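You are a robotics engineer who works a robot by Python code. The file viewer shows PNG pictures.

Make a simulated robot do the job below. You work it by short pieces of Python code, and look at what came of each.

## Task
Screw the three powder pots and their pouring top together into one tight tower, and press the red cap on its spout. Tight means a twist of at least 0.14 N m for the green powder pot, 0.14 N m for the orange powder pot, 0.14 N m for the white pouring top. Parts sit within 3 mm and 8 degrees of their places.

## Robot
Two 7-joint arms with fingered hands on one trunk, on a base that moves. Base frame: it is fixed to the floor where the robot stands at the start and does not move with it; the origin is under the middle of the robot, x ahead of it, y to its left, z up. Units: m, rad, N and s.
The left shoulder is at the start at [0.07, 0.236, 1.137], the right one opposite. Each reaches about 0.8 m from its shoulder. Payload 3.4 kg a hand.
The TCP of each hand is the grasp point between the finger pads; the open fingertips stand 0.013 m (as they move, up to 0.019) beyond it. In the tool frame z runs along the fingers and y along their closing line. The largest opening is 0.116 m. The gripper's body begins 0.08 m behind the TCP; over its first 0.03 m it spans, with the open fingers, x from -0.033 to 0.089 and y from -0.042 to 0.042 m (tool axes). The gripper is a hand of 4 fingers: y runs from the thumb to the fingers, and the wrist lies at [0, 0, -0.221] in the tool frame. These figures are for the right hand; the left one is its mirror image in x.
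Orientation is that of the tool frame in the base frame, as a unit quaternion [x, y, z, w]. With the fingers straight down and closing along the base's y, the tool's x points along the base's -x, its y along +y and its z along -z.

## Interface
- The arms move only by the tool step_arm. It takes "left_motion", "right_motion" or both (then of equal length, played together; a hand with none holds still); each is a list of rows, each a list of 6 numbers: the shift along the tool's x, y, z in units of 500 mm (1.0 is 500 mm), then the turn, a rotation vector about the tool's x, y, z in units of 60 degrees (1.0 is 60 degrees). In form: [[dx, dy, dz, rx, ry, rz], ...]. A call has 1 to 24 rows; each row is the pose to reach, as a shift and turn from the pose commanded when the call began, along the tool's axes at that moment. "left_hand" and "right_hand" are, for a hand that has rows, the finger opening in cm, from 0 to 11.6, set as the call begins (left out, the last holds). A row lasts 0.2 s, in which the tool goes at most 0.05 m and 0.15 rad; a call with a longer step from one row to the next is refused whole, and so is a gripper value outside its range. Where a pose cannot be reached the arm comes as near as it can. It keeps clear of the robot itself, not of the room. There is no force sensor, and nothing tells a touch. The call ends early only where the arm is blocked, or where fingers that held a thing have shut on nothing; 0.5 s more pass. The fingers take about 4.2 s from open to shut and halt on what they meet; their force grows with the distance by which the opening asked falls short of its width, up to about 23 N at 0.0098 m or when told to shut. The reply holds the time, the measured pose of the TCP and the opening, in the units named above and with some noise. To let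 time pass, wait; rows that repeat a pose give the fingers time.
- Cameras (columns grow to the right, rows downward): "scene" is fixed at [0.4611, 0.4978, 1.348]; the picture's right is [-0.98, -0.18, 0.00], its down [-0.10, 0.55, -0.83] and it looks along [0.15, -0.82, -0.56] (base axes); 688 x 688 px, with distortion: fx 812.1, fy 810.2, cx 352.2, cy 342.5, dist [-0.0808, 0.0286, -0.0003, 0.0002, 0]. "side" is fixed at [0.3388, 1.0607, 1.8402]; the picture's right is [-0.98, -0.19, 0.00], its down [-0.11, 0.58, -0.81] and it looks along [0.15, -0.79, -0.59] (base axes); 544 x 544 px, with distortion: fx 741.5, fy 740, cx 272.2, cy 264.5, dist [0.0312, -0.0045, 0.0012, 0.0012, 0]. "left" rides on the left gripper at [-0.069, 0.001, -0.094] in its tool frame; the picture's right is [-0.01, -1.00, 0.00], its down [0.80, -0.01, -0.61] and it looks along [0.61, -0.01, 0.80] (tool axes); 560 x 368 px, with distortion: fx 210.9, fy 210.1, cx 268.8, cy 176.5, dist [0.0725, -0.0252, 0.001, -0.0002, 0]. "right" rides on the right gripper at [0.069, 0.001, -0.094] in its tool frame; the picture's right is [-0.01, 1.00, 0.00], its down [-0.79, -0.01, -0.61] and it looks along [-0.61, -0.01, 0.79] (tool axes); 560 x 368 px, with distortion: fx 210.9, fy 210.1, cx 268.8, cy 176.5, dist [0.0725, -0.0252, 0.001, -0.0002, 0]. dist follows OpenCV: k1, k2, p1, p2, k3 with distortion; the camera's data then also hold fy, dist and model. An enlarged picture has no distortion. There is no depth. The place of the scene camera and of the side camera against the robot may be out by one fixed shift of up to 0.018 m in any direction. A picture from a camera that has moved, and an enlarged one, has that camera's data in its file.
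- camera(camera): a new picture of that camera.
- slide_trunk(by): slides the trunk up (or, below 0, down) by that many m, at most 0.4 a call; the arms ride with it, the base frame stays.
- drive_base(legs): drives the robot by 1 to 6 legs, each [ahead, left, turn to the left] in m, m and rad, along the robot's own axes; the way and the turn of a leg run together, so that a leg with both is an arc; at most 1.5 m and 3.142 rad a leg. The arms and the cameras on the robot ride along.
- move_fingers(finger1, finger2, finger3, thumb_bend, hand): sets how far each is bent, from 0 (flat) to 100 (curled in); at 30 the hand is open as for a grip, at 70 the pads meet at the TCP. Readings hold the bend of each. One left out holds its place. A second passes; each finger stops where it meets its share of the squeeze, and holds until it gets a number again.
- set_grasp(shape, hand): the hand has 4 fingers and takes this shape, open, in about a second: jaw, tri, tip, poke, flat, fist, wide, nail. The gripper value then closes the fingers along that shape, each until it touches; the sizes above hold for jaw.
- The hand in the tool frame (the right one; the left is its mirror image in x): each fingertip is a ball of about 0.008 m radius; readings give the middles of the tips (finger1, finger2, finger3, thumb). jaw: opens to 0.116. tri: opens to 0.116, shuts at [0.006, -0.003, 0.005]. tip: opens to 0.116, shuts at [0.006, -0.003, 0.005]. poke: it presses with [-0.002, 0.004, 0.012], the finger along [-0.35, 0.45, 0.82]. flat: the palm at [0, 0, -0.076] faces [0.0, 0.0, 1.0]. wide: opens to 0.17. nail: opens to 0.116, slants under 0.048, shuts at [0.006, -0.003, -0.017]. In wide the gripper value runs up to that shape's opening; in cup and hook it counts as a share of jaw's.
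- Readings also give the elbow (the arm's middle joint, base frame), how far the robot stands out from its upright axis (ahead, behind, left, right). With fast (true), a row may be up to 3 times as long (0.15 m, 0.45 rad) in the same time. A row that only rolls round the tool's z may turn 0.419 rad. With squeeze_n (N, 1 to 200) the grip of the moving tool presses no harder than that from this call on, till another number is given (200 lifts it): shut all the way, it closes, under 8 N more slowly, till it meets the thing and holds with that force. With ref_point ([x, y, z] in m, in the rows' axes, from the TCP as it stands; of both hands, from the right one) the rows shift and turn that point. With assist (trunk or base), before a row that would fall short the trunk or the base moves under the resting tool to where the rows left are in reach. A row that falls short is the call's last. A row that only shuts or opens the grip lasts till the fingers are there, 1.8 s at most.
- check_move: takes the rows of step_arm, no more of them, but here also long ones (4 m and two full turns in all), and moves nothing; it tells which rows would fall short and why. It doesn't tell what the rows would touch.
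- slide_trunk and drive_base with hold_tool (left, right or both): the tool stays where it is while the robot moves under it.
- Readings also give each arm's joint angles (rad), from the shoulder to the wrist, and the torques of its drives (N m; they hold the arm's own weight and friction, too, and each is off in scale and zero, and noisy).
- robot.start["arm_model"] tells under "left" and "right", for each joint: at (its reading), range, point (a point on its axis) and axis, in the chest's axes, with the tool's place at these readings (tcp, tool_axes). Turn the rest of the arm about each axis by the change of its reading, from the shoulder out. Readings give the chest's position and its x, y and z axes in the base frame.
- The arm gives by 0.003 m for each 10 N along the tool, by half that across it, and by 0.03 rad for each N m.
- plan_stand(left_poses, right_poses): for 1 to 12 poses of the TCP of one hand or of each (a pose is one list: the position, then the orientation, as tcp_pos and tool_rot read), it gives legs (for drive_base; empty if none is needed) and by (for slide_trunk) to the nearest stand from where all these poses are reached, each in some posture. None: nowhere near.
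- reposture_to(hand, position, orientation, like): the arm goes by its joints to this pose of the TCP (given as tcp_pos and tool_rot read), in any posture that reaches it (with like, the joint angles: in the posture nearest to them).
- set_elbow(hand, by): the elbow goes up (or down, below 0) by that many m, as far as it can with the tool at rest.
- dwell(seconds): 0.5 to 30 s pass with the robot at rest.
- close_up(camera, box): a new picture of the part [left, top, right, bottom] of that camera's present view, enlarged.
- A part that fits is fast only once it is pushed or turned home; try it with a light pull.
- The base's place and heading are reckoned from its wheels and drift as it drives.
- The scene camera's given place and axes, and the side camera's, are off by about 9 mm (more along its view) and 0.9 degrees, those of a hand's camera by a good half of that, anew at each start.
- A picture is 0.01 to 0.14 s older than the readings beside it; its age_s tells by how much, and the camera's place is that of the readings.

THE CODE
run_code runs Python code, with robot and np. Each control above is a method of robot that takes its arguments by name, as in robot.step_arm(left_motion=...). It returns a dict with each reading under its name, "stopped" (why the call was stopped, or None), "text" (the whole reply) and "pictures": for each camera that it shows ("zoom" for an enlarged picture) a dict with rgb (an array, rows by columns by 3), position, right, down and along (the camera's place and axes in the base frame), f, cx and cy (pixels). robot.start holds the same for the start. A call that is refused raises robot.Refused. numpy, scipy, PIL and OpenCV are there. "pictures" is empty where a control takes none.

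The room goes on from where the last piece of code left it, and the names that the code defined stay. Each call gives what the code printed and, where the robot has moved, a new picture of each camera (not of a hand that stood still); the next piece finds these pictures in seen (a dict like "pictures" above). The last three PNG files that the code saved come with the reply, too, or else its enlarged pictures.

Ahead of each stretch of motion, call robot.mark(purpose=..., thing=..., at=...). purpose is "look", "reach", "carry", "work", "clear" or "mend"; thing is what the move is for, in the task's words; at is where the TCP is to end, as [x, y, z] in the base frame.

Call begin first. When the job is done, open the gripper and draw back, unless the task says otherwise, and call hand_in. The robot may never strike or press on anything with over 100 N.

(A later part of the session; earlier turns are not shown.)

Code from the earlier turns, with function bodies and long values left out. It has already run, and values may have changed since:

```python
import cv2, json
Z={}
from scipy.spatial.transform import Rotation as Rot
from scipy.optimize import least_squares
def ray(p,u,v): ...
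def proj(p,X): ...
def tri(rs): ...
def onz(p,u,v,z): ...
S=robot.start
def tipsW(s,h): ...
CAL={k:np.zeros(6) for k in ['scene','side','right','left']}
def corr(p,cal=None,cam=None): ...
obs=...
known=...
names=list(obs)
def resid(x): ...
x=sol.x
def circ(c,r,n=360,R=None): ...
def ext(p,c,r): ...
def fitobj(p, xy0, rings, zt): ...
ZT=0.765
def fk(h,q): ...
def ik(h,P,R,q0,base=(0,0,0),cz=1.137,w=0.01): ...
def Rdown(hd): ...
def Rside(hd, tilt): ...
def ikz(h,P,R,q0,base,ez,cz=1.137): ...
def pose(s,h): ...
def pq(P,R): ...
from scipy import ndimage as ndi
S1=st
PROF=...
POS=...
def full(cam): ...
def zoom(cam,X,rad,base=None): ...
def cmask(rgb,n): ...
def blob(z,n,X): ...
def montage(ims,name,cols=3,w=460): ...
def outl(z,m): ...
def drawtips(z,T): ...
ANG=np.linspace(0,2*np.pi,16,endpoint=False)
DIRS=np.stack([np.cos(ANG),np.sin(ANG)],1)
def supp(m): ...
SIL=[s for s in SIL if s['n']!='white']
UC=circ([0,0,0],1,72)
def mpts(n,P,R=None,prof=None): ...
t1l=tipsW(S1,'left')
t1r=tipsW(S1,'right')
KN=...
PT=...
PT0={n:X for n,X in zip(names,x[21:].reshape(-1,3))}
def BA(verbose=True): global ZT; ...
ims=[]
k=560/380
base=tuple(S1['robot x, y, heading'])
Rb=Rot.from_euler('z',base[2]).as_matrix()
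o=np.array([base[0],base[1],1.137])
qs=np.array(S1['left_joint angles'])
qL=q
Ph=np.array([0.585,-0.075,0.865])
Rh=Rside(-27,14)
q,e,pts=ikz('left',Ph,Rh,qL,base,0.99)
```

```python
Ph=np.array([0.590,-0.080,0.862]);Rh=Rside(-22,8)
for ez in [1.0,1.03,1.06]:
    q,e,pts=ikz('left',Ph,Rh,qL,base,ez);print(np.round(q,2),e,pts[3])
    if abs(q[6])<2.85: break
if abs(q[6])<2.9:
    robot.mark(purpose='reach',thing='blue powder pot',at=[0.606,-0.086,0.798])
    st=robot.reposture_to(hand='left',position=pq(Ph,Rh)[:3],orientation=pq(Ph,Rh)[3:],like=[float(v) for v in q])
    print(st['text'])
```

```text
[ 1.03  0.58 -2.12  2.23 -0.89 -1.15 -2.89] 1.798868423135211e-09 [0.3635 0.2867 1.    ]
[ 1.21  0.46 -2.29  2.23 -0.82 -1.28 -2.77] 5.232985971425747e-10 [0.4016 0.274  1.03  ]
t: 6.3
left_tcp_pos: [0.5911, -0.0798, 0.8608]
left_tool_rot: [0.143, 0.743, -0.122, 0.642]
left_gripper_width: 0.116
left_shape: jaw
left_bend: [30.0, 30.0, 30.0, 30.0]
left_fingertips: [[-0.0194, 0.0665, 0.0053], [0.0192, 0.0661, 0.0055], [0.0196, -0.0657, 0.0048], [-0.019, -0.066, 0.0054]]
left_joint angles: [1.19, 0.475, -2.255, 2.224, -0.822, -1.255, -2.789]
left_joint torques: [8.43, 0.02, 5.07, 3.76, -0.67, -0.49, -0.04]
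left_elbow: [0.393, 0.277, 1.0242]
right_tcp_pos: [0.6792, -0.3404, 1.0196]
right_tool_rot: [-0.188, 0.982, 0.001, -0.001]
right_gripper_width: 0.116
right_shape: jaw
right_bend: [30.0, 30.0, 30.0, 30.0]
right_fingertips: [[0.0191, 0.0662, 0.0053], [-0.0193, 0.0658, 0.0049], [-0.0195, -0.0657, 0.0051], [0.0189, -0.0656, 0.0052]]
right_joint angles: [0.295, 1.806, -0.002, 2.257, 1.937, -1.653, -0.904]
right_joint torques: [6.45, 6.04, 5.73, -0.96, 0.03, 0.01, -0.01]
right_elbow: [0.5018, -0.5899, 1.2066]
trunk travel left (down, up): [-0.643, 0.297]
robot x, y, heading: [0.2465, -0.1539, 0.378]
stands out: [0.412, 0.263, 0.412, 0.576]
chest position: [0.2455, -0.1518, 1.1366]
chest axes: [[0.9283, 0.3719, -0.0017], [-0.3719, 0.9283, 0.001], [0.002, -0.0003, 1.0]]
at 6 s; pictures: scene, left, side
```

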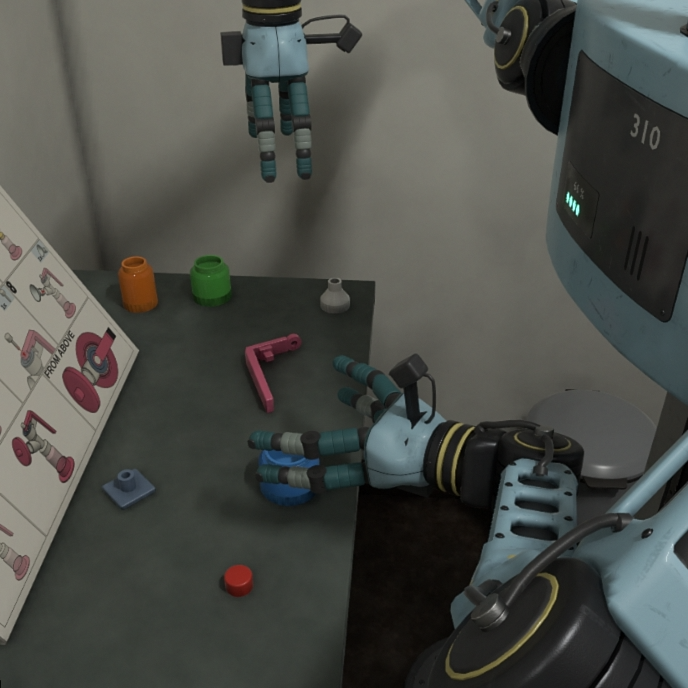

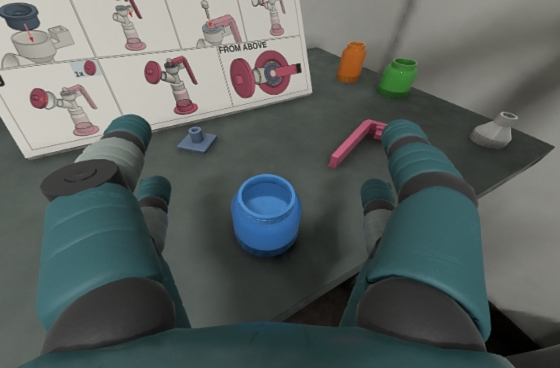

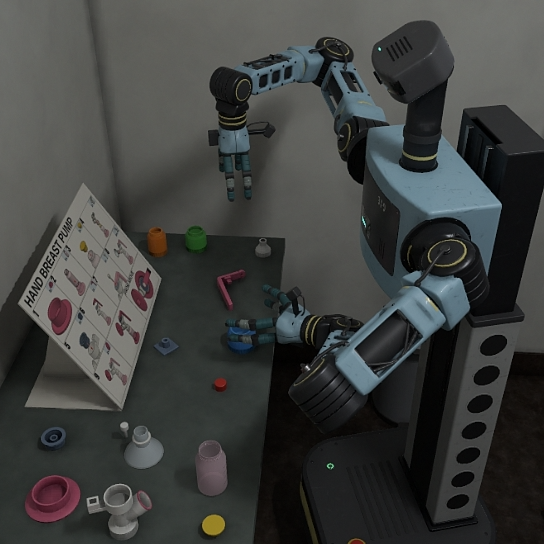

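```python
S2=st
def addsil(cam,n,shot,key=None,w=1,b=None):
    key=key or n;X=POS[key]+[0,0,PROF[n][-1][0]/2];z=zoom(cam,X,0.046 if n!='red' else 0.025,b);m=blob(z,n,X)
    SIL.append(dict(z=z,n=n,m=m,ep=1,s=supp(m),shot=shot,key=key,w=w));return outl(z,m)
b=full('left');ims=[addsil('left',n,'left2',b=b) for n in ['blue','green','orange']]
zw=zoom('left',POS['white']+[0,0,.02],0.04,b);im=np.ascontiguousarray(zw['rgb']).copy();cv2.circle(im,tuple(proj(corr(zw),PT0['white'])[0].astype(int)),2,(255,0,0),-1);ims.append(im)
d=BA()
bs=full('scene');T=np.r_[tipsW(S2,'left'),tipsW(S2,'right')]
Z['k1']=zoom('scene',T[:4].mean(0),0.075,bs);Z['k2']=zoom('scene',T[4:].mean(0),0.06,bs)
montage(ims,'m1.png',2,560);montage([drawtips(Z[k],T) for k in['k1','k2']],'m2.png',2,688)
from scipy.interpolate import CubicSpline,PchipInterpolator
def torows(P0,R0,Ps,Rs):
    rows=[];prev=np.zeros(3)
    for P,R in zip(Ps,Rs):
        v=Rot.from_matrix(R0.T@R).as_rotvec();a=np.linalg.norm(v)
        if a>1e-6:
            v2=v*(a-2*np.pi)/a
            if np.linalg.norm(v2-prev)<np.linalg.norm(v-prev): v=v2
        prev=v;rows.append([float(t) for t in np.r_[R0.T@(P-P0)/0.5,v/np.radians(60)]])
    return rows
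def ease(n,a=0.25):
    t=np.linspace(0,1,401);v=np.minimum(1,np.minimum(t,1-t)/a+0.15);s=np.r_[0,np.cumsum((v[1:]+v[:-1])/2)];return np.interp(np.arange(1,n+1)/n,t,s/s[-1])
def bez(C,s):
    C=np.array(C,float);from math import comb
    t=np.linspace(0,1,400)[:,None];k=len(C)-1;B=sum(comb(k,i)*t**i*(1-t)**(k-i)*C[i] for i in range(k+1))
    L=np.r_[0,np.cumsum(np.linalg.norm(np.diff(B,axis=0),axis=1))];L=L/max(L[-1],1e-9)
    return np.stack([np.interp(s,L,B[:,j]) for j in range(3)],1)
def head(R): return np.degrees(np.arctan2(R[1,0],R[0,0]))
def plan(s0,h,ctrl,R1,n,yaw=0,a=0.25):
    # yaw: turn about the base's z in degrees (may exceed 180), the rest by slerp
    P0,R0=pose(s0,h);s=ease(n,a);Ps=bez([P0]+list(ctrl),s)
    Ry=Rot.from_euler('z',yaw,degrees=True).as_matrix()
    v=np.zeros(3) if R1 is None else Rot.from_matrix((Ry@R0).T@R1).as_rotvec()
    Rs=[Rot.from_euler('z',yaw*t,degrees=True).as_matrix()@R0@Rot.from_rotvec(v*t).as_matrix() for t in s]
    st_=np.linalg.norm(np.diff(np.r_[[P0],Ps],axis=0),axis=1).max();ra=max(Rot.from_matrix(a_.T@b_).magnitude() for a_,b_ in zip([R0]+Rs[:-1],Rs))
    print(h,'max step %.3f m %.3f rad'%(st_,ra))
    return torows(P0,R0,Ps,Rs)
RL=Rside(-20,3);PL=POS['blue']+[0,0,0.0375]-0.011*RL[:,2];PL[2]=ZT+0.038
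rl=plan(S2,'left',[PL+[-0.004,0.001,0.03],PL],RL,10)
hd0=head(pose(S2,'right')[1]);print(hd0,PL)
Pg=POS['green']+[0,0,0.105]
rr=plan(S2,'right',[Pg+[0,0,0.07],Pg],Rdown(hd0+55),10,yaw=55)
print(robot.check_move(left_motion=rl,right_motion=rr)['text'])
```

```text
blue [ 0.6154 -0.0894] [0.0005 0.0006]
green [ 0.8067 -0.425 ] [0.0009 0.001 ]
orange [ 0.8972 -0.389 ] [0.001  0.0011]
red [0.6301 0.043 ] [0.0006 0.0007]
cost 35.72891453192017 454 zt 0.7603988651527648 [0.0009] od [-0.0023  0.0001 -0.0066] white [ 0.6352 -0.4312  0.7991] corner [ 0.5918 -0.506   0.7608]
[[ 0.0091 -0.0057  0.0122 -0.0171  0.0131  0.0016]
 [ 0.0028 -0.0016 -0.0049 -0.001   0.0046  0.005 ]
 [ 0.0048 -0.0044 -0.0016  0.0046 -0.0061  0.0004]
 [-0.0002  0.0013  0.0021  0.0047  0.0066 -0.0054]]
sc [ 0.014  -0.0121  0.0099 -0.0081  0.0169 -0.0172  0.0461 -0.0083]
['left1', 'left2', 'right0', 'right1']
[[-0.      0.0002 -0.0001 -0.0003  0.0006 -0.0001]
 [-0.     -0.0002  0.      0.0011  0.0002 -0.0008]
 [-0.      0.0001 -0.0001 -0.0007 -0.0002 -0.0005]
 [ 0.0001 -0.0002  0.      0.0014 -0.0009  0.0005]]
left max step 0.008 m 0.012 rad
-158.3240725836897 [ 0.6051 -0.0856  0.7984]
right max step 0.028 m 0.117 rad
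every row is in reach
left fingertips at the last pose, as now bent (base frame): [[0.633, -0.026, 0.818], [0.631, -0.026, 0.78], [0.585, -0.15, 0.781], [0.587, -0.15, 0.819]]
right fingertips at the last pose, as now bent (base frame): [[0.737, -0.428, 0.86], [0.746, -0.391, 0.86], [0.874, -0.421, 0.861], [0.865, -0.458, 0.861]]
at 6 s; pictures: scene, side, m1.png, m2.png
```

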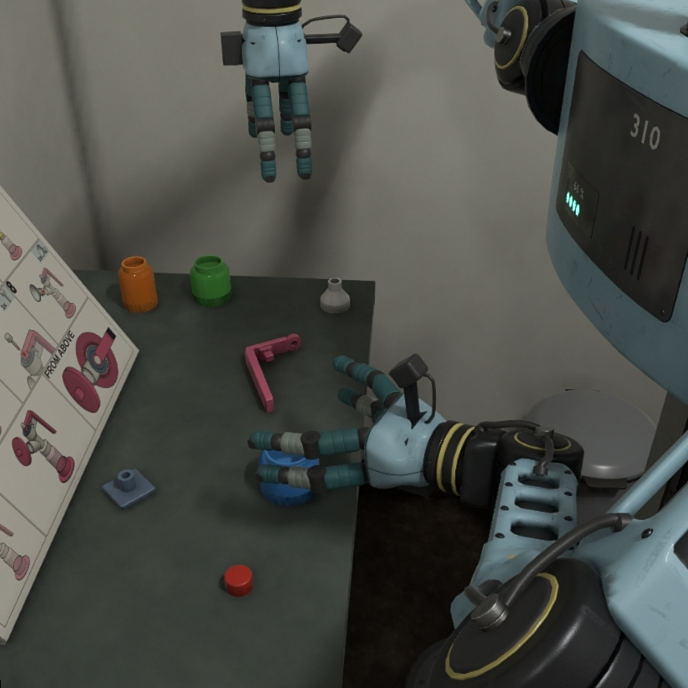

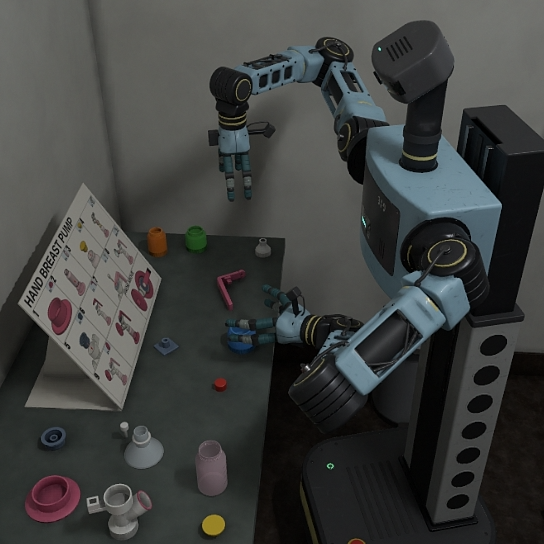

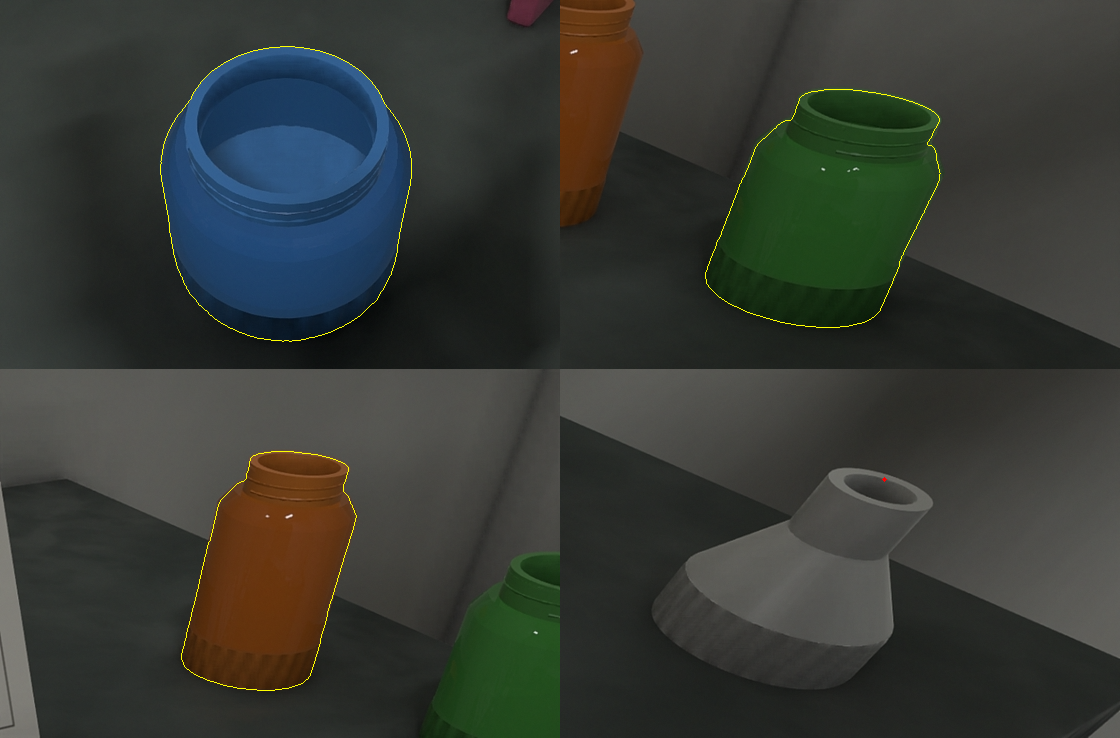

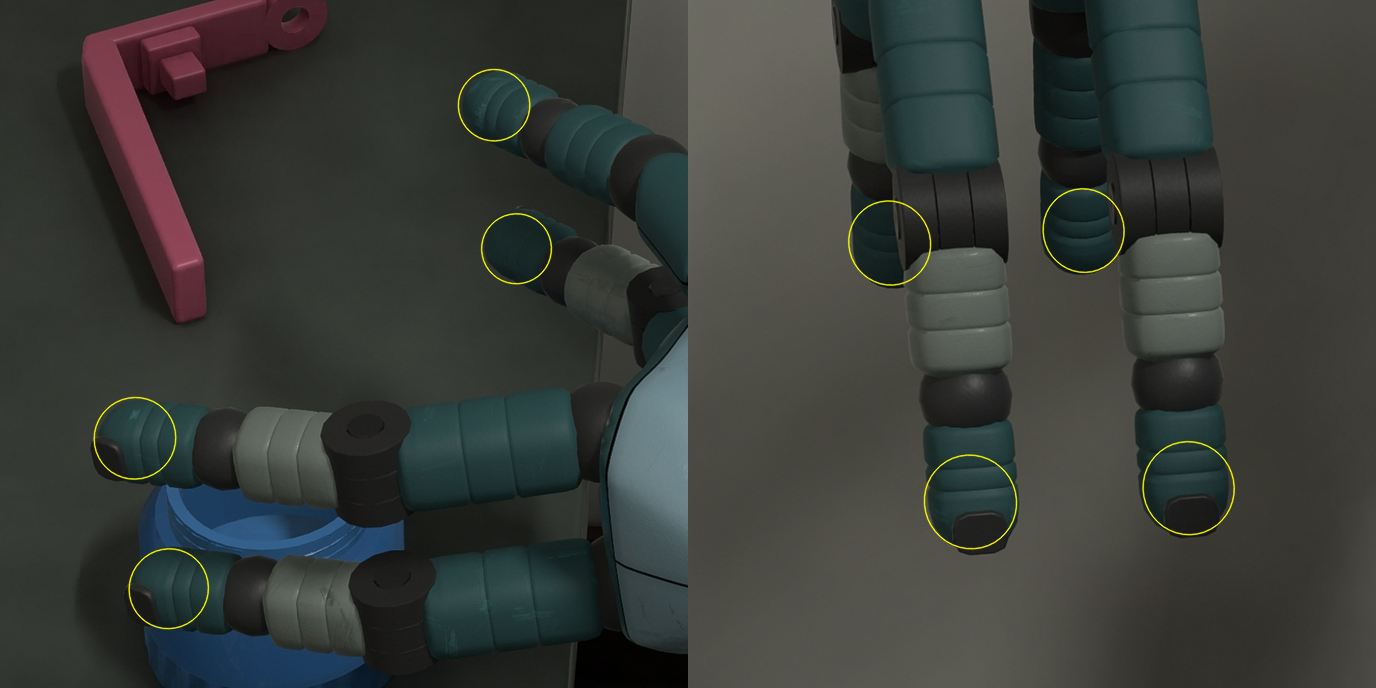

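```python
PT['white'].append((zw,880-560,490-369,1,'left2'))
def show(s,hs=('left','right')):
    print('t',s['t'],'stopped',s['stopped'],'chest',s['chest position'])
    for h in hs:
        P,R=pose(s,h);print(h,P,'z',R[:,2],'head %.1f'%head(R),'w',s[h+'_gripper_width'],'bend',s[h+'_bend']);print('  q',s[h+'_joint angles'],'tau',s[h+'_joint torques'],'elbow',s[h+'_elbow']);print('  tips',s[h+'_fingertips'])
    extra=[l for l in s['text'].split('\n') if not any(l.startswith(k) for k in['t:','left_','right_','trunk travel','robot x','stands out','chest ','at '])]
    if extra: print(extra)
robot.mark(purpose='reach',thing='blue powder pot (left hand) and green powder pot (right hand)',at=[float(v) for v in PL])
st=robot.step_arm(left_motion=rl,right_motion=rr,right_hand=6.4)
show(st)
```

```text
t 9.7 stopped None chest [0.245, -0.1523, 1.137]
left [ 0.6043 -0.0883  0.7997] z [ 0.9359 -0.349  -0.048 ] head 164.7 w 0.116 bend [30.0, 30.0, 30.0, 30.0]
  q [1.009, 0.354, -2.276, 1.892, -1.035, -1.288, -2.608] tau [8.65, -0.19, 4.65, 3.99, -0.67, -0.56, -0.04] elbow [0.3909, 0.2425, 0.981]
  tips [[-0.0194, 0.0665, 0.0053], [0.0192, 0.0661, 0.0055], [0.0196, -0.0657, 0.0048], [-0.019, -0.066, 0.0054]]
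right [ 0.8034 -0.4227  0.8655] z [ 0.0028 -0.0003 -1.    ] head -103.2 w 0.0645 bend [48.0, 48.0, 48.0, 48.0]
  q [-0.511, 1.82, 0.206, 1.752, 1.735, -1.22, -2.286] tau [10.23, 6.43, 6.42, -0.33, -0.02, -0.03, 0.01] elbow [0.5492, -0.5663, 1.1867]
  tips [[0.0187, 0.0407, 0.0059], [-0.0187, 0.0401, 0.0049], [-0.0193, -0.0399, 0.0051], [0.0186, -0.04, 0.0044]]
["left joints allow a turn about the tool's z of: [0.524, -5.76]", "right joints allow a turn about the tool's z of: [5.76, -0.698]"]
at 10 s; pictures: scene, right, left, side
```

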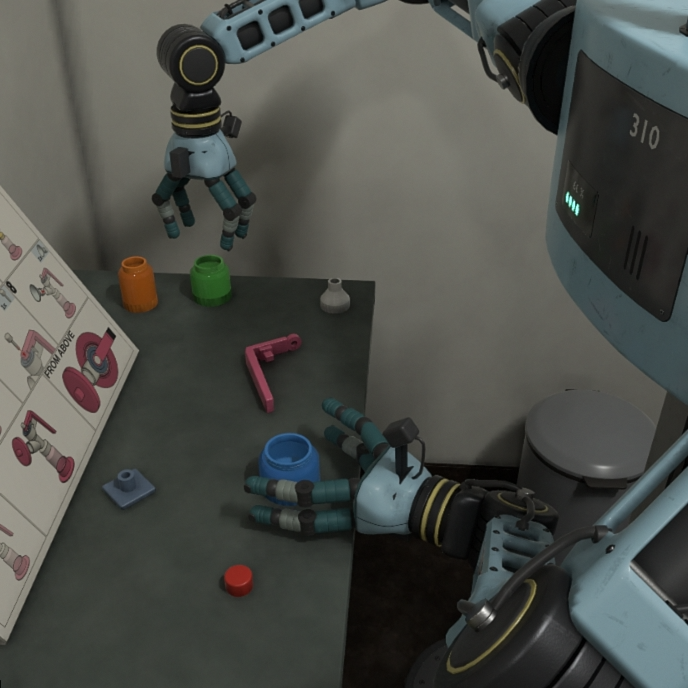

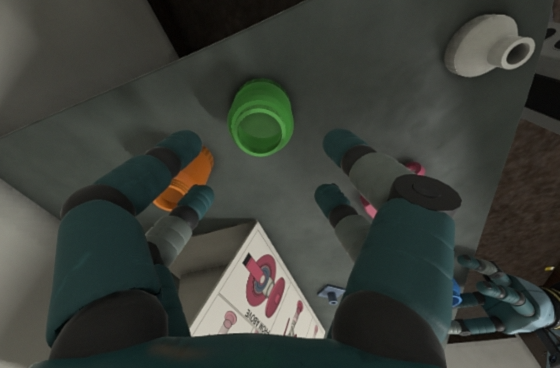

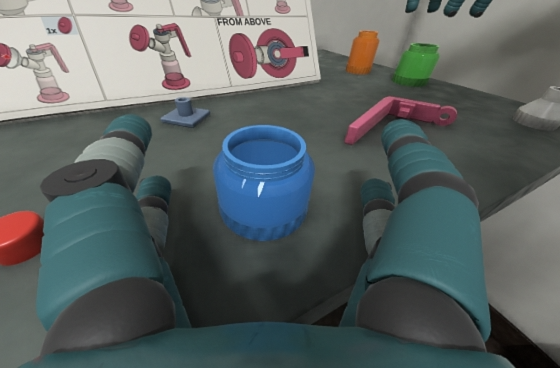

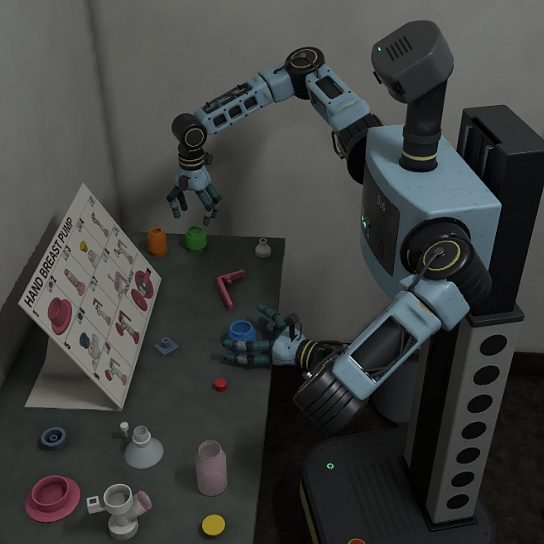

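```python
S3=st
bl=full('left');br=full('right')
ims=[addsil('left','blue','left3',b=bl),addsil('left','green','left3',b=bl),addsil('right','green','right3',b=br)]
zw=zoom('right',POS['white']+[0,0,.02],0.03,br);im=np.ascontiguousarray(zw['rgb']).copy();cv2.circle(im,tuple(proj(corr(zw),PT0['white'])[0].astype(int)),2,(255,0,0),-1);ims.append(im)
d=BA()
montage(ims,'m1.png',2,560)
for h,n in [('left','blue'),('right','green')]:
    P,R=pose(S3,h);print(h,R.T@(POS[n]+[0,0,.02]-P))
for i in range(3):
    r=robot.camera(camera='right');print({k:v for k,v in r.items() if 'tcp' in k},r['pictures']['right']['position'],r['pictures']['right']['along'])
bs=full('scene');montage([zoom('scene',[0.56,-0.06,0.78],0.07,bs)['rgb'],zoom('right',[0.53,-0.06,0.78],0.07,br)['rgb']],'m2.png',2,688)
def fkw(s,h):
    p,R,pts=fk(h,s[h+'_joint angles']);A=np.array(s['chest axes']).T;return A@p+s['chest position'],A@R
for s in [S,S1,S2,S3]:
    print([fkw(s,h)[0]-pose(s,h)[0] for h in['left','right']])
```

```text
blue [ 0.6158 -0.0892] [0.0005 0.0005]
green [ 0.8077 -0.4253] [0.0006 0.0007]
orange [ 0.8983 -0.3892] [0.0007 0.0008]
red [0.6304 0.0433] [0.0005 0.0007]
cost 44.75977921059912 516 zt 0.7599625919392565 [0.0006] od [-0.0026  0.0001 -0.0067] white [ 0.6358 -0.4315  0.7984] corner [ 0.5925 -0.5064  0.76  ]
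[[ 0.0099 -0.0061  0.0113 -0.0178  0.0117  0.0023]
 [ 0.0047 -0.0026 -0.0073 -0.0017  0.0033  0.0056]
 [ 0.0048 -0.0046 -0.0012  0.0035 -0.0057  0.0003]
 [-0.0003  0.0013  0.0019  0.0057  0.0067 -0.0062]]
sc [ 0.0163 -0.0111  0.0077 -0.0052  0.0184 -0.0153  0.0497 -0.0072]
['left1', 'left2', 'left3', 'right0', 'right1', 'right3']
[[-0.      0.0002 -0.0001 -0.0002  0.0007  0.0001]
 [-0.0001 -0.0002  0.0003  0.0001 -0.0005 -0.0004]
 [-0.     -0.0001 -0.0004  0.0013  0.0004 -0.0006]
 [-0.0001  0.0001 -0.0001 -0.0006 -0.0004 -0.0004]
 [-0.0001 -0.0001 -0.0003  0.0013 -0.0014  0.0001]
 [ 0.0003 -0.0002  0.0005 -0.      0.0008  0.0003]]
left [0.0192 0.0032 0.012 ]
right [ 0.0016 -0.0045  0.0855]
{} [ 0.789  -0.4892  0.9616] [ 0.1476  0.5905 -0.7934]
{} [ 0.789  -0.4892  0.9616] [ 0.1476  0.5905 -0.7934]
{} [ 0.789  -0.4892  0.9616] [ 0.1476  0.5905 -0.7934]
[array([-0.0013,  0.0009,  0.0011]), array([-0.0024,  0.0005,  0.0017])]
[array([-0.0033,  0.0004,  0.0002]), array([-0.0022, -0.0001,  0.0006])]
[array([-0.0022,  0.    ,  0.0015]), array([-0.0028,  0.    ,  0.0003])]
[array([-0.0032,  0.0003,  0.0008]), array([-0.0035, -0.0005,  0.0016])]
at 10 s; pictures: m1.png, m2.png
```

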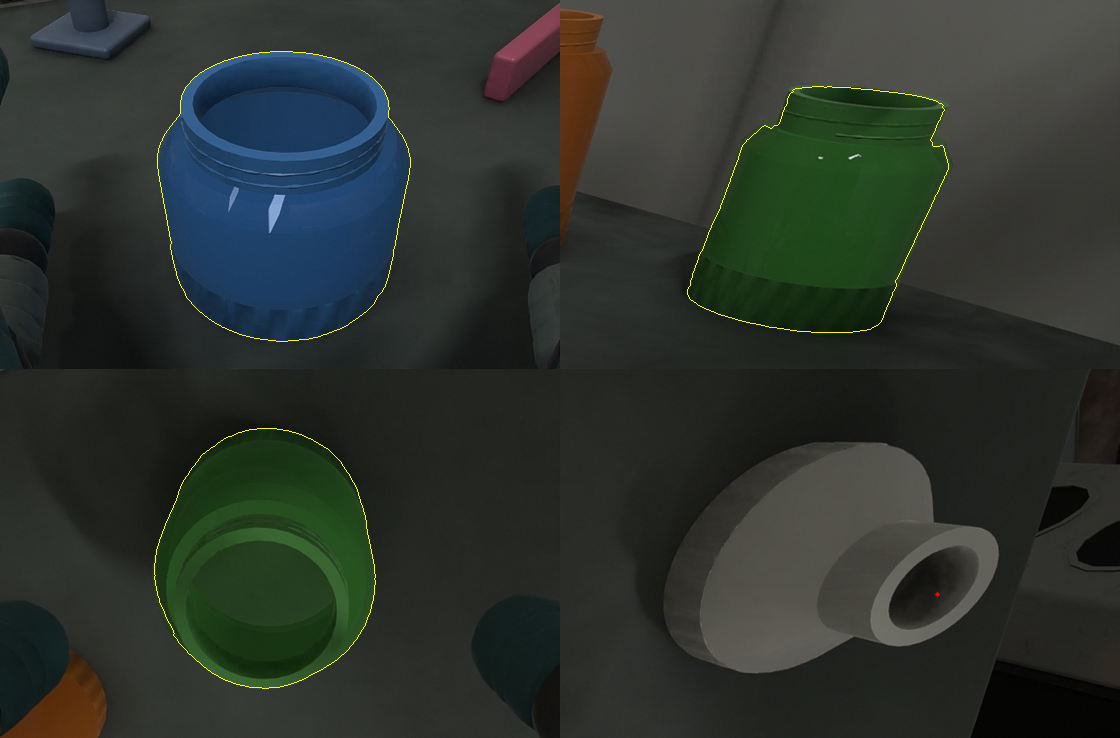

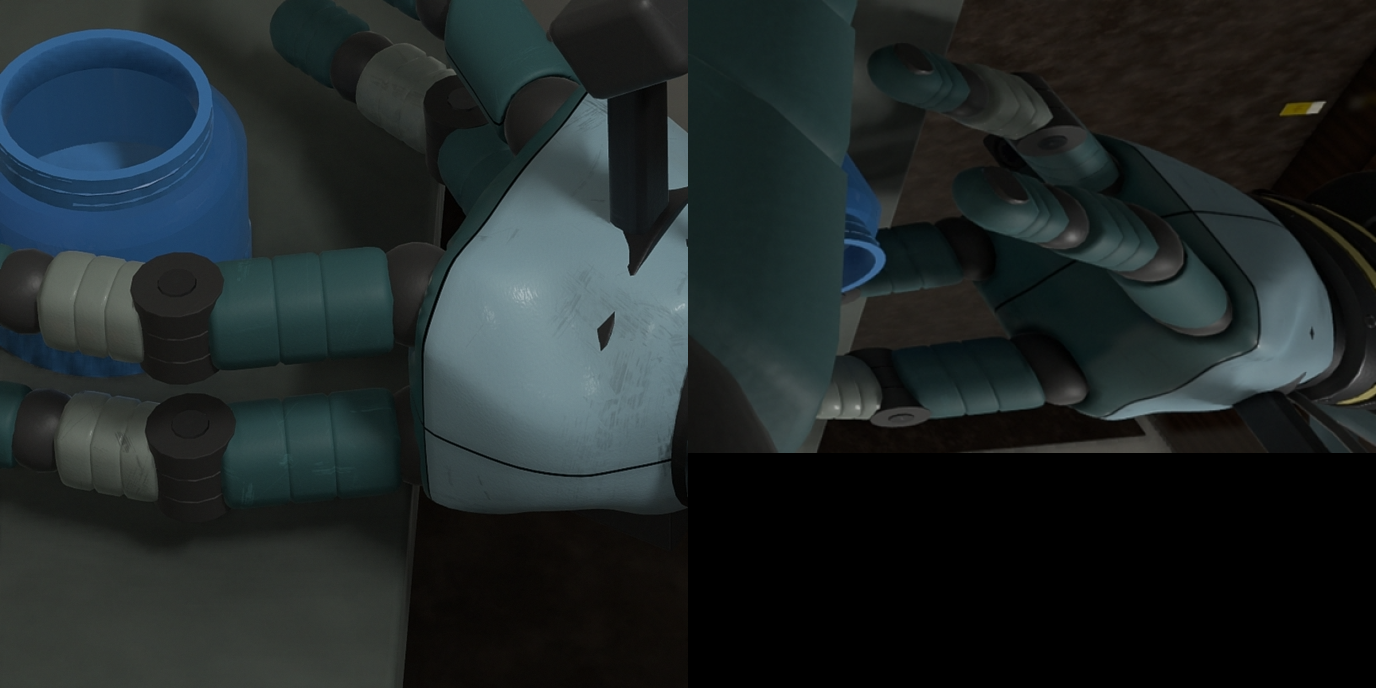

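```python
PT['white'].append((zw,934-560,586-369,1,'right3'))
P,R=pose(S3,'left');PL=P+R@[0.001,0.003,0.0068]
rl=plan(S3,'left',[PL],None,6)
Pg=POS['green']+[0,0,0.036]
rr=plan(S3,'right',[Pg+[0,0,0.045],Pg],Rdown(-103.2),6)
robot.mark(purpose='reach',thing='blue powder pot (left hand) and green powder pot (right hand)',at=[float(v) for v in Pg])
st=robot.step_arm(left_motion=rl,right_motion=rr)
show(st)
ok=st['stopped'] is None
for h,n in [('left','blue'),('right','green')]:
    P,R=pose(st,h);print(h,R.T@(POS[n]+[0,0,.02]-P))
if ok:
    robot.mark(purpose='reach',thing='blue powder pot',at=[float(v) for v in PL])
    st=robot.move_fingers(finger2=66,finger3=66,hand='left');show(st)
```

```text
left max step 0.002 m 0.000 rad
right max step 0.014 m 0.001 rad
t 11.5 stopped None chest [0.2451, -0.1522, 1.137]
left [ 0.6116 -0.0855  0.7994] z [ 0.9368 -0.3466 -0.0467] head 164.7 w 0.116 bend [30.0, 30.0, 30.0, 30.0]
  q [1.016, 0.353, -2.269, 1.874, -1.031, -1.272, -2.595] tau [8.77, -0.19, 4.92, 3.44, -0.6, -0.56, -0.06] elbow [0.3897, 0.2421, 0.9819]
  tips [[-0.0194, 0.0665, 0.0053], [0.0192, 0.0661, 0.0055], [0.0196, -0.0657, 0.0048], [-0.019, -0.066, 0.0054]]
right [ 0.8092 -0.4288  0.7954] z [-0.0012  0.0016 -1.    ] head -103.2 w 0.0645 bend [48.0, 48.0, 48.0, 48.0]
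  q [-0.852, 1.925, 0.286, 1.646, 1.799, -0.97, -2.325] tau [10.27, 5.39, 5.88, -0.73, 0.0, 0.07, 0.02] elbow [0.5777, -0.5457, 1.1833]
  tips [[0.0187, 0.0407, 0.0059], [-0.0187, 0.0401, 0.0049], [-0.0193, -0.0399, 0.0051], [0.0186, -0.04, 0.0044]]
["left joints allow a turn about the tool's z of: [0.524, -5.76]", "right joints allow a turn about the tool's z of: [5.76, -0.698]"]
left [ 0.0192 -0.002   0.0061]
right [-0.003   0.0022  0.0154]
t 12.8 stopped None chest [0.2452, -0.1522, 1.137]
left [ 0.6116 -0.0855  0.7993] z [ 0.9368 -0.3466 -0.0467] head 164.7 w 0.1172 bend [30.0, 51.0, 51.0, 30.0]
  q [1.016, 0.353, -2.269, 1.874, -1.031, -1.272, -2.595] tau [8.45, -0.3, 4.97, 3.73, -0.65, -0.57, 0.0] elbow [0.3897, 0.2421, 0.9819]
  tips [[-0.0194, 0.0665, 0.0053], [0.0193, 0.0348, 0.0096], [0.0189, -0.0354, 0.0097], [-0.019, -0.066, 0.0054]]
right [ 0.8093 -0.4288  0.7954] z [ 0.0016  0.0012 -1.    ] head -103.2 w 0.0645 bend [48.0, 48.0, 48.0, 48.0]
  q [-0.852, 1.925, 0.286, 1.646, 1.799, -0.97, -2.325] tau [10.57, 5.08, 5.63, -0.69, 0.0, 0.02, -0.02] elbow [0.5777, -0.5457, 1.1833]
  tips [[0.0187, 0.0407, 0.0059], [-0.0187, 0.0401, 0.0049], [-0.0193, -0.0399, 0.0051], [0.0186, -0.04, 0.0044]]
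at 13 s; pictures: scene, right, left, side
```

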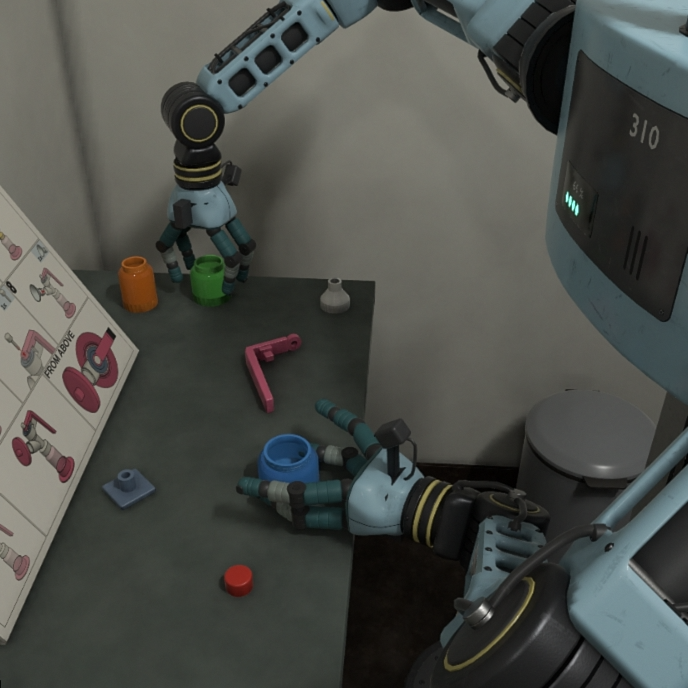

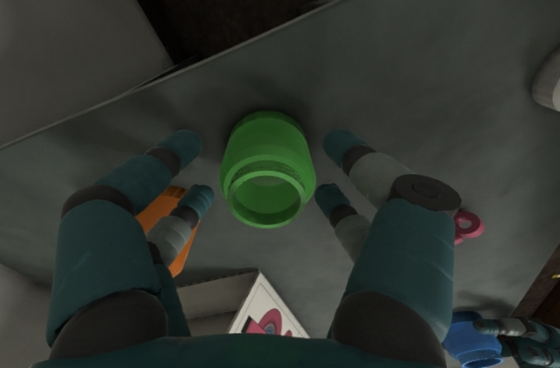

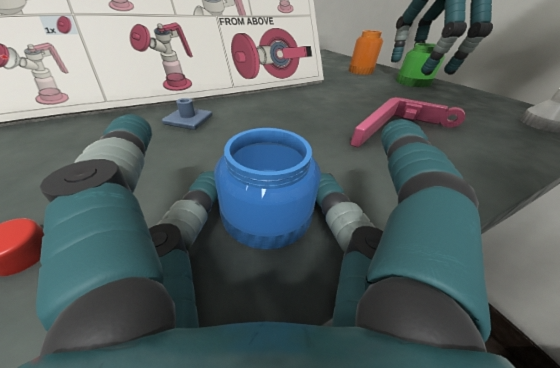

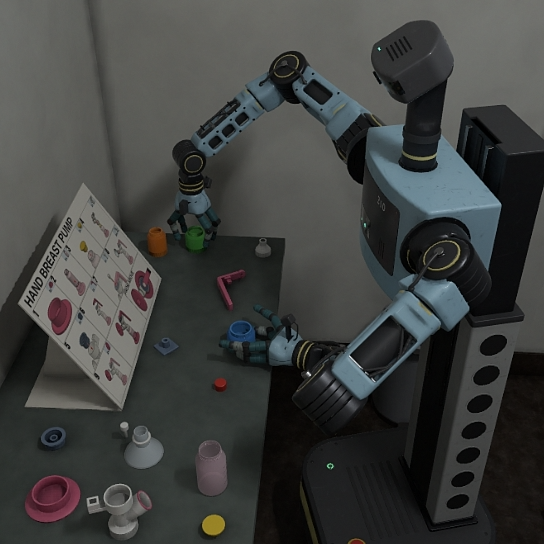

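```python
S4=st
for n,sc in zip(['blue','green','orange','red'],d['sc'].reshape(-1,2)): PROF[n]=[tuple(v) for v in np.array(PROF[n])*(1+sc)]
print(PROF)
def fitsil(views,n,P0,free='xy',R0=None):
    # views: list of (zoom,mask,weights)
    R0=np.eye(3) if R0 is None else R0
    idx={'xy':[0,1],'xyz':[0,1,2],'all':[0,1,2,3,4]}[free];ss=[supp(m) for z,m,w in views];cs=[corr(z) for z,m,w in views]
    def un(x):
        v=np.zeros(6);v[idx]=x;return P0+v[:3],Rot.from_rotvec(v[3:]).as_matrix()@R0
    def f(x):
        P,R=un(x);Q=mpts(n,P,R);return np.concatenate([((proj(c,Q)@DIRS.T).max(0)-s)*v[2] for c,s,v in zip(cs,ss,views)])
    s=least_squares(f,np.zeros(len(idx)),x_scale=0.01,loss='soft_l1',f_scale=1.5)
    P,R=un(s.x);print(n,P,'axis',R[:,2],'res',np.round(s.fun).astype(int));return P,R
z=zoom('right',POS['green']+[0,0,.03],0.04);m=blob(z,'green',POS['green']+[0,0,.03])
Pp,_=fitsil([(z,m,1)],'green',POS['green']);P,R=pose(st,'right');print(R.T@(Pp+[0,0,.03]-P))
Pp2,_=fitsil([(z,m,1)],'green',POS['green'],'xyz');print(R.T@(Pp2+[0,0,.03]-P))
z2=zoom('left',POS['blue']+[0,0,.024],0.045);m2=blob(z2,'blue',POS['blue']+[0,0,.024])
Pb,_=fitsil([(z2,m2,1)],'blue',POS['blue']);Pb2,_=fitsil([(z2,m2,1)],'blue',POS['blue'],'all');Pl,Rl=pose(st,'left');print(Rl.T@(Pb+[0,0,.02]-Pl))
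montage([outl(z,m),outl(z2,m2),zoom('scene',POS['blue']+[0,0,.03],0.05)['rgb']],'m1.png',3,560)
```

```text
{'blue': [(np.float64(0.0), np.float64(0.029865935008454657)), (np.float64(0.012195990852068146), np.float64(0.029865935008454657)), (np.float64(0.0363847060420033), np.float64(0.029569253534860736)), (np.float64(0.04868233015117201), np.float64(0.02264668581766926))], 'green': [(np.float64(0.0), np.float64(0.026560724855228084)), (np.float64(0.012092333676429054), np.float64(0.026560724855228084)), (np.float64(0.03909854555378727), np.float64(0.02616281137425088)), (np.float64(0.05381088486010929), np.float64(0.019298803827394188))], 'orange': [(np.float64(0.0), np.float64(0.023140170361231494)), (np.float64(0.012220899127088155), np.float64(0.023140170361231494)), (np.float64(0.0499020047689433), np.float64(0.022746295121040316)), (np.float64(0.06446524289539), np.float64(0.01565654079759918))], 'white': [(0, 0.0196), (0.012, 0.0196), (0.0385, 0.0089)], 'red': [(np.float64(0.0), np.float64(0.012012435976636567)), (np.float64(0.01364624032558227), np.float64(0.012012435976636567)), (np.float64(0.01522080651699561), np.float64(0.010721843681626028))]}
green [ 0.8067 -0.4272  0.76  ] axis [0. 0. 1.] res [-1 -4  3  0  0 -1 -1  0  0  0  0 -1  5 -1  0 -1]
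[-0.001   0.0029  0.0054]
green [ 0.8066 -0.4274  0.7603] axis [0. 0. 1.] res [-1 -3  3  0  0  0  0  0  0  0  0 -1  6  0  0  0]
[-0.0008  0.003   0.0051]
blue [ 0.6161 -0.0879  0.76  ] axis [0. 0. 1.] res [1 0 0 0 0 0 0 1 0 3 1 1 1 1 1 2]
blue [ 0.6165 -0.0881  0.7595] axis [-0.0034  0.0029  1.    ] res [0 0 0 0 0 0 0 0 0 2 0 0 0 0 0 1]
[ 0.0191 -0.0007  0.006 ]
at 13 s; pictures: m1.png
```

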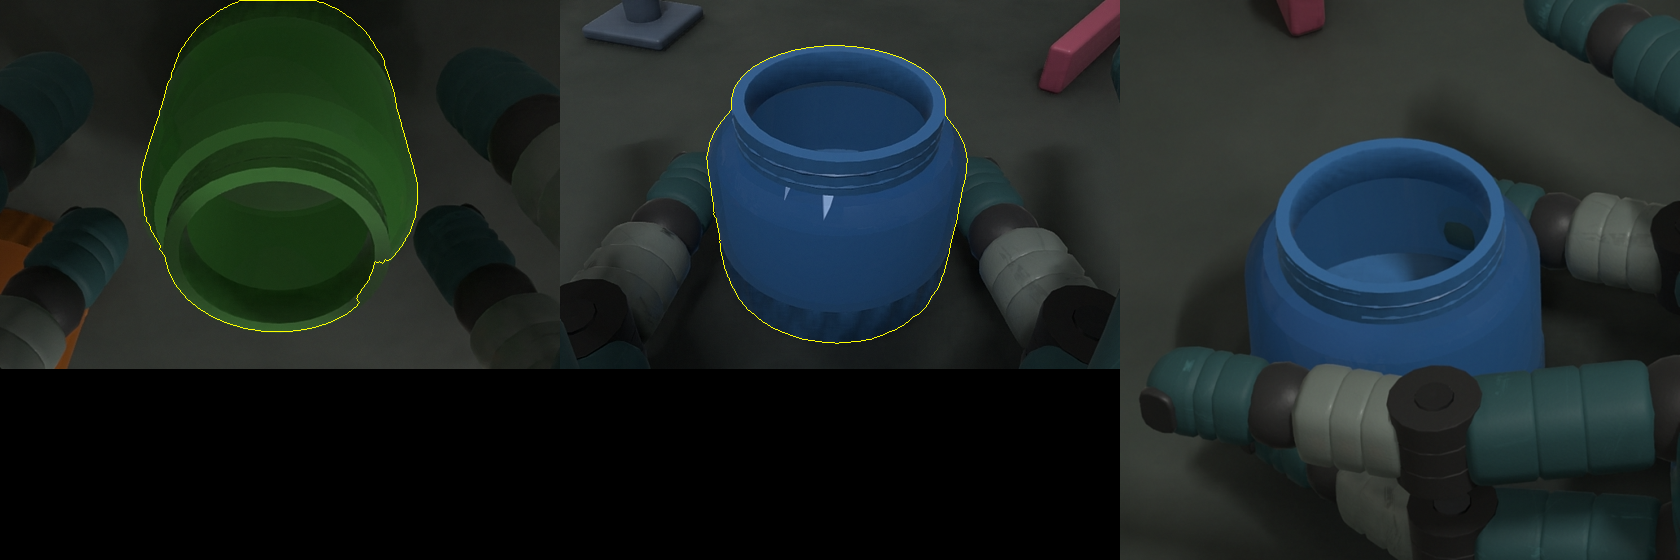

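```python
POS['tower']=np.array([0.6162,-0.0879,ZT])
robot.mark(purpose='reach',thing='green powder pot',at=[0.8067,-0.4272,0.7955])
row=[-0.001/0.5,0.0028/0.5,0,0,0,0]
st=robot.step_arm(right_motion=[row]*5,right_hand=0,squeeze_n=15)
show(st)
def inhand(n,st,hgrip,rad=0.046,free='xyz',w=1):
    P,R=pose(st,'right');P0=P+R@[0,0,hgrip];R0=R@np.diag([1,-1,-1]);X=P0+R0[:,2]*PROF[n][-1][0]*0.55
    z=zoom('right',X,rad);m=blob(z,n,X);Pp,Rp=fitsil([(z,m,w)],n,P0,free,R0)
    print('in tool',R.T@(Pp-P),'axis',R.T@Rp[:,2])
    Pq,Rq=fitsil([(z,m,w)],n,P0,'all',R0);print('in tool (tilt free)',R.T@(Pq-P),'axis',R.T@Rq[:,2])
    return R.T@(Pp-P),z,m
off,z,m=inhand('green',st,0.0355)
montage([outl(z,m),zoom('scene',POS['green']+[0,0,.03],0.05)['rgb']],'m1.png',2,600)
```

```text
t 14.4 stopped None chest [0.2452, -0.1522, 1.137]
left [ 0.6116 -0.0855  0.7993] z [ 0.9369 -0.3464 -0.0481] head 164.8 w 0.1172 bend [30.0, 51.0, 51.0, 30.0]
  q [1.016, 0.353, -2.269, 1.874, -1.031, -1.272, -2.595] tau [8.83, -0.08, 5.18, 3.96, -0.61, -0.53, 0.02] elbow [0.3897, 0.2421, 0.9819]
  tips [[-0.0194, 0.0665, 0.0053], [0.0193, 0.0348, 0.0096], [0.0189, -0.0354, 0.0097], [-0.019, -0.066, 0.0054]]
right [ 0.8067 -0.4259  0.7951] z [ 0.0016  0.0012 -1.    ] head -103.2 w 0.035 bend [57.0, 58.0, 58.0, 58.0]
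  q [-0.84, 1.922, 0.281, 1.66, 1.791, -0.974, -2.313] tau [10.26, 5.29, 5.68, -0.65, -0.02, 0.02, -0.01] elbow [0.582, -0.5481, 1.1858]
  tips [[0.0187, 0.0266, 0.0047], [-0.0187, 0.0263, 0.0049], [-0.0192, -0.0246, 0.0042], [0.0187, -0.0248, 0.0039]]
["right joints allow a turn about the tool's z of: [5.76, -0.698]"]
green [ 0.8073 -0.4258  0.7602] axis [-0.0016 -0.0012  1.    ] res [-1 -4  2  0  0 -1  0  0  0  0  0  0  0  0  1  0]
in tool [-0.0002 -0.0005  0.0349] axis [-0.  0. -1.]
green [ 0.8074 -0.4258  0.7605] axis [-0.007  -0.0142  0.9999] res [ 0 -4  2  0  0 -1  0  0  1  0  0  0  0  0  0  0]
in tool (tilt free) [-0.0002 -0.0006  0.0346] axis [ 0.0139  0.0023 -0.9999]
at 14 s; pictures: scene, right, side, m1.png
```

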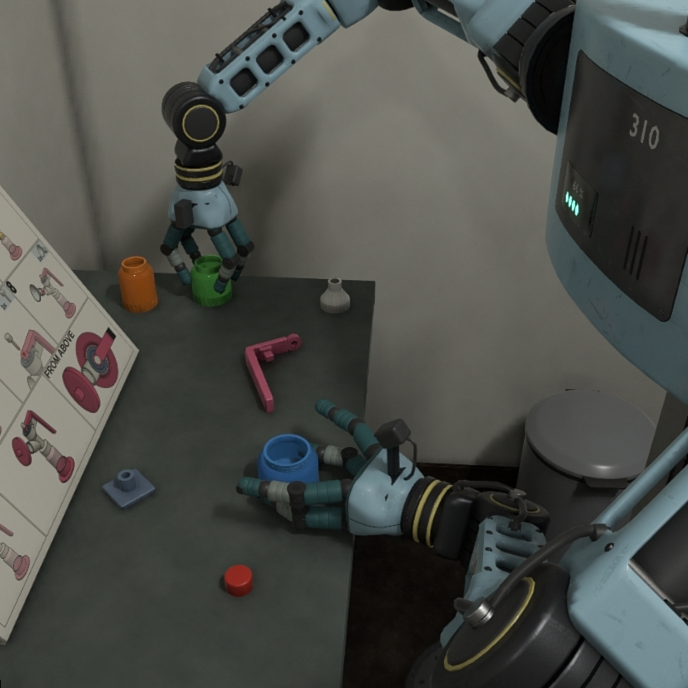

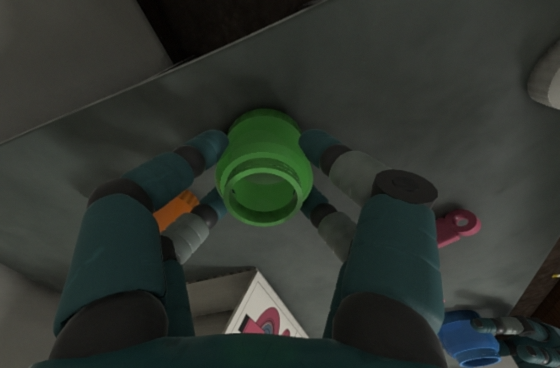

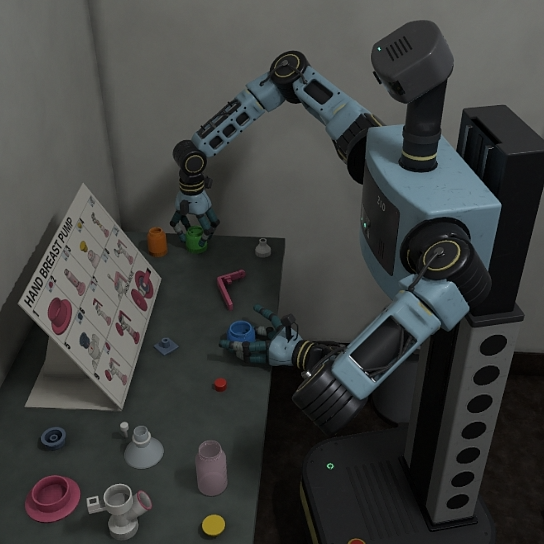

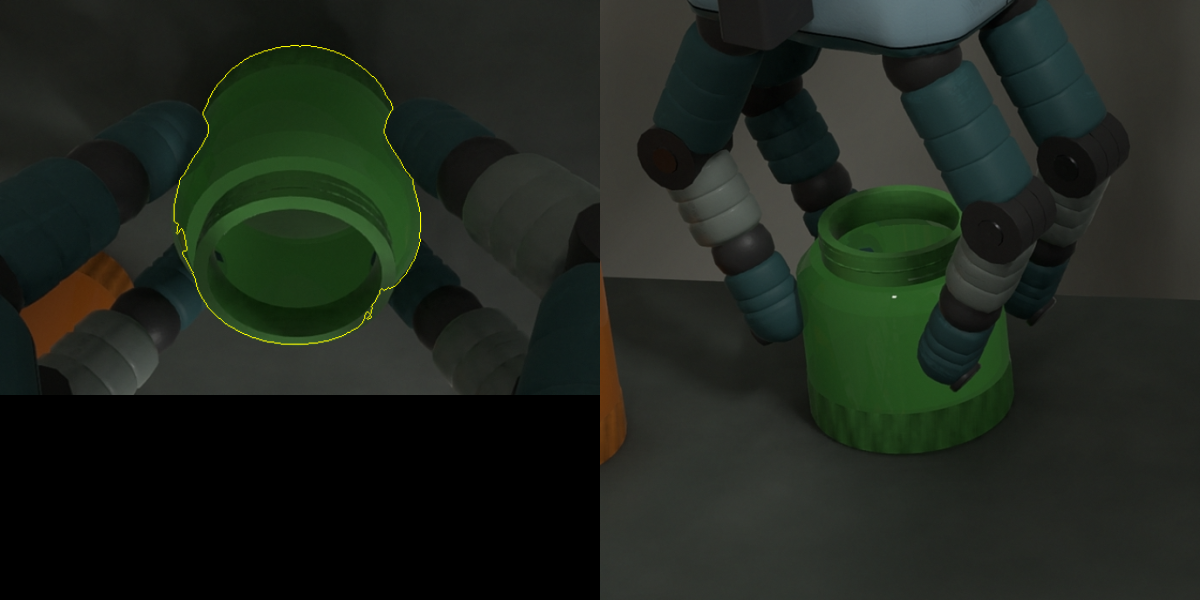

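```python
CMD={'right_tcp_pos':[0.8078,-0.426,0.7955],'right_tool_rot':list(Rot.from_matrix(Rdown(-103.2)).as_quat())}
def goR(rows,**kw):
    global st
    st=robot.step_arm(right_motion=rows,**kw)
    P,R=pose(CMD,'right');r=np.array(rows[-1]);Rn=R@Rot.from_rotvec(r[3:]*np.radians(60)).as_matrix();Pn=P+R@(r[:3]*0.5)
    CMD['right_tcp_pos']=list(Pn);CMD['right_tool_rot']=list(Rot.from_matrix(Rn).as_quat())
    Pm,Rm=pose(st,'right')
    print('cmd',Pn,'meas-cmd mm',np.round((Pm-Pn)*1000,1),'rot deg',np.round(np.degrees(Rot.from_matrix(Rm@Rn.T).as_rotvec()),2),'stopped',st['stopped'])
    return st
P0=pose(CMD,'right')[0];P1=POS['tower']+[0,0,0.0487+0.010+0.035]
rr=plan(CMD,'right',[P0+[0,0,0.13],P1+[0.06,-0.03,0.05],P1+[0,0,0.075],P1],None,17,yaw=93,a=0.2)
c=robot.check_move(right_motion=rr);print(c['text'])
print(np.round(P0+np.array(rr)[:,:3]*0.5@pose(CMD,'right')[1].T,3))
if c['text'].startswith('every row is in reach'):
    robot.mark(purpose='carry',thing='green powder pot',at=[float(v) for v in P1-[0,0,0.014]])
    goR(rr);show(st)
```

```text
right max step 0.032 m 0.112 rad
right hand would fall short: row 15, 16, 17 (row 15: joint 1, 2 at its end (1 is at the shoulder); short by 0.011 m and 0.035 rad; another posture of the arm reaches the last pose; with assist the robot looks for a place from which the rows are in reach)
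right fingertips at the last pose, as now bent (base frame): [[0.629, -0.117, 0.849], [0.592, -0.11, 0.849], [0.601, -0.06, 0.85], [0.638, -0.067, 0.85]]
[[ 0.808 -0.425  0.805]
 [ 0.805 -0.42   0.823]
 [ 0.798 -0.404  0.845]
 [ 0.787 -0.38   0.863]
 [ 0.775 -0.354  0.876]
 [ 0.762 -0.327  0.885]
 [ 0.748 -0.299  0.892]
 [ 0.734 -0.271  0.898]
 [ 0.719 -0.243  0.902]
 [ 0.704 -0.215  0.905]
 [ 0.688 -0.187  0.906]
 [ 0.672 -0.16   0.906]
 [ 0.654 -0.133  0.904]
 [ 0.636 -0.108  0.898]
 [ 0.621 -0.092  0.881]
 [ 0.617 -0.088  0.863]
 [ 0.616 -0.088  0.854]]
at 14 s; pictures: scene, side
```

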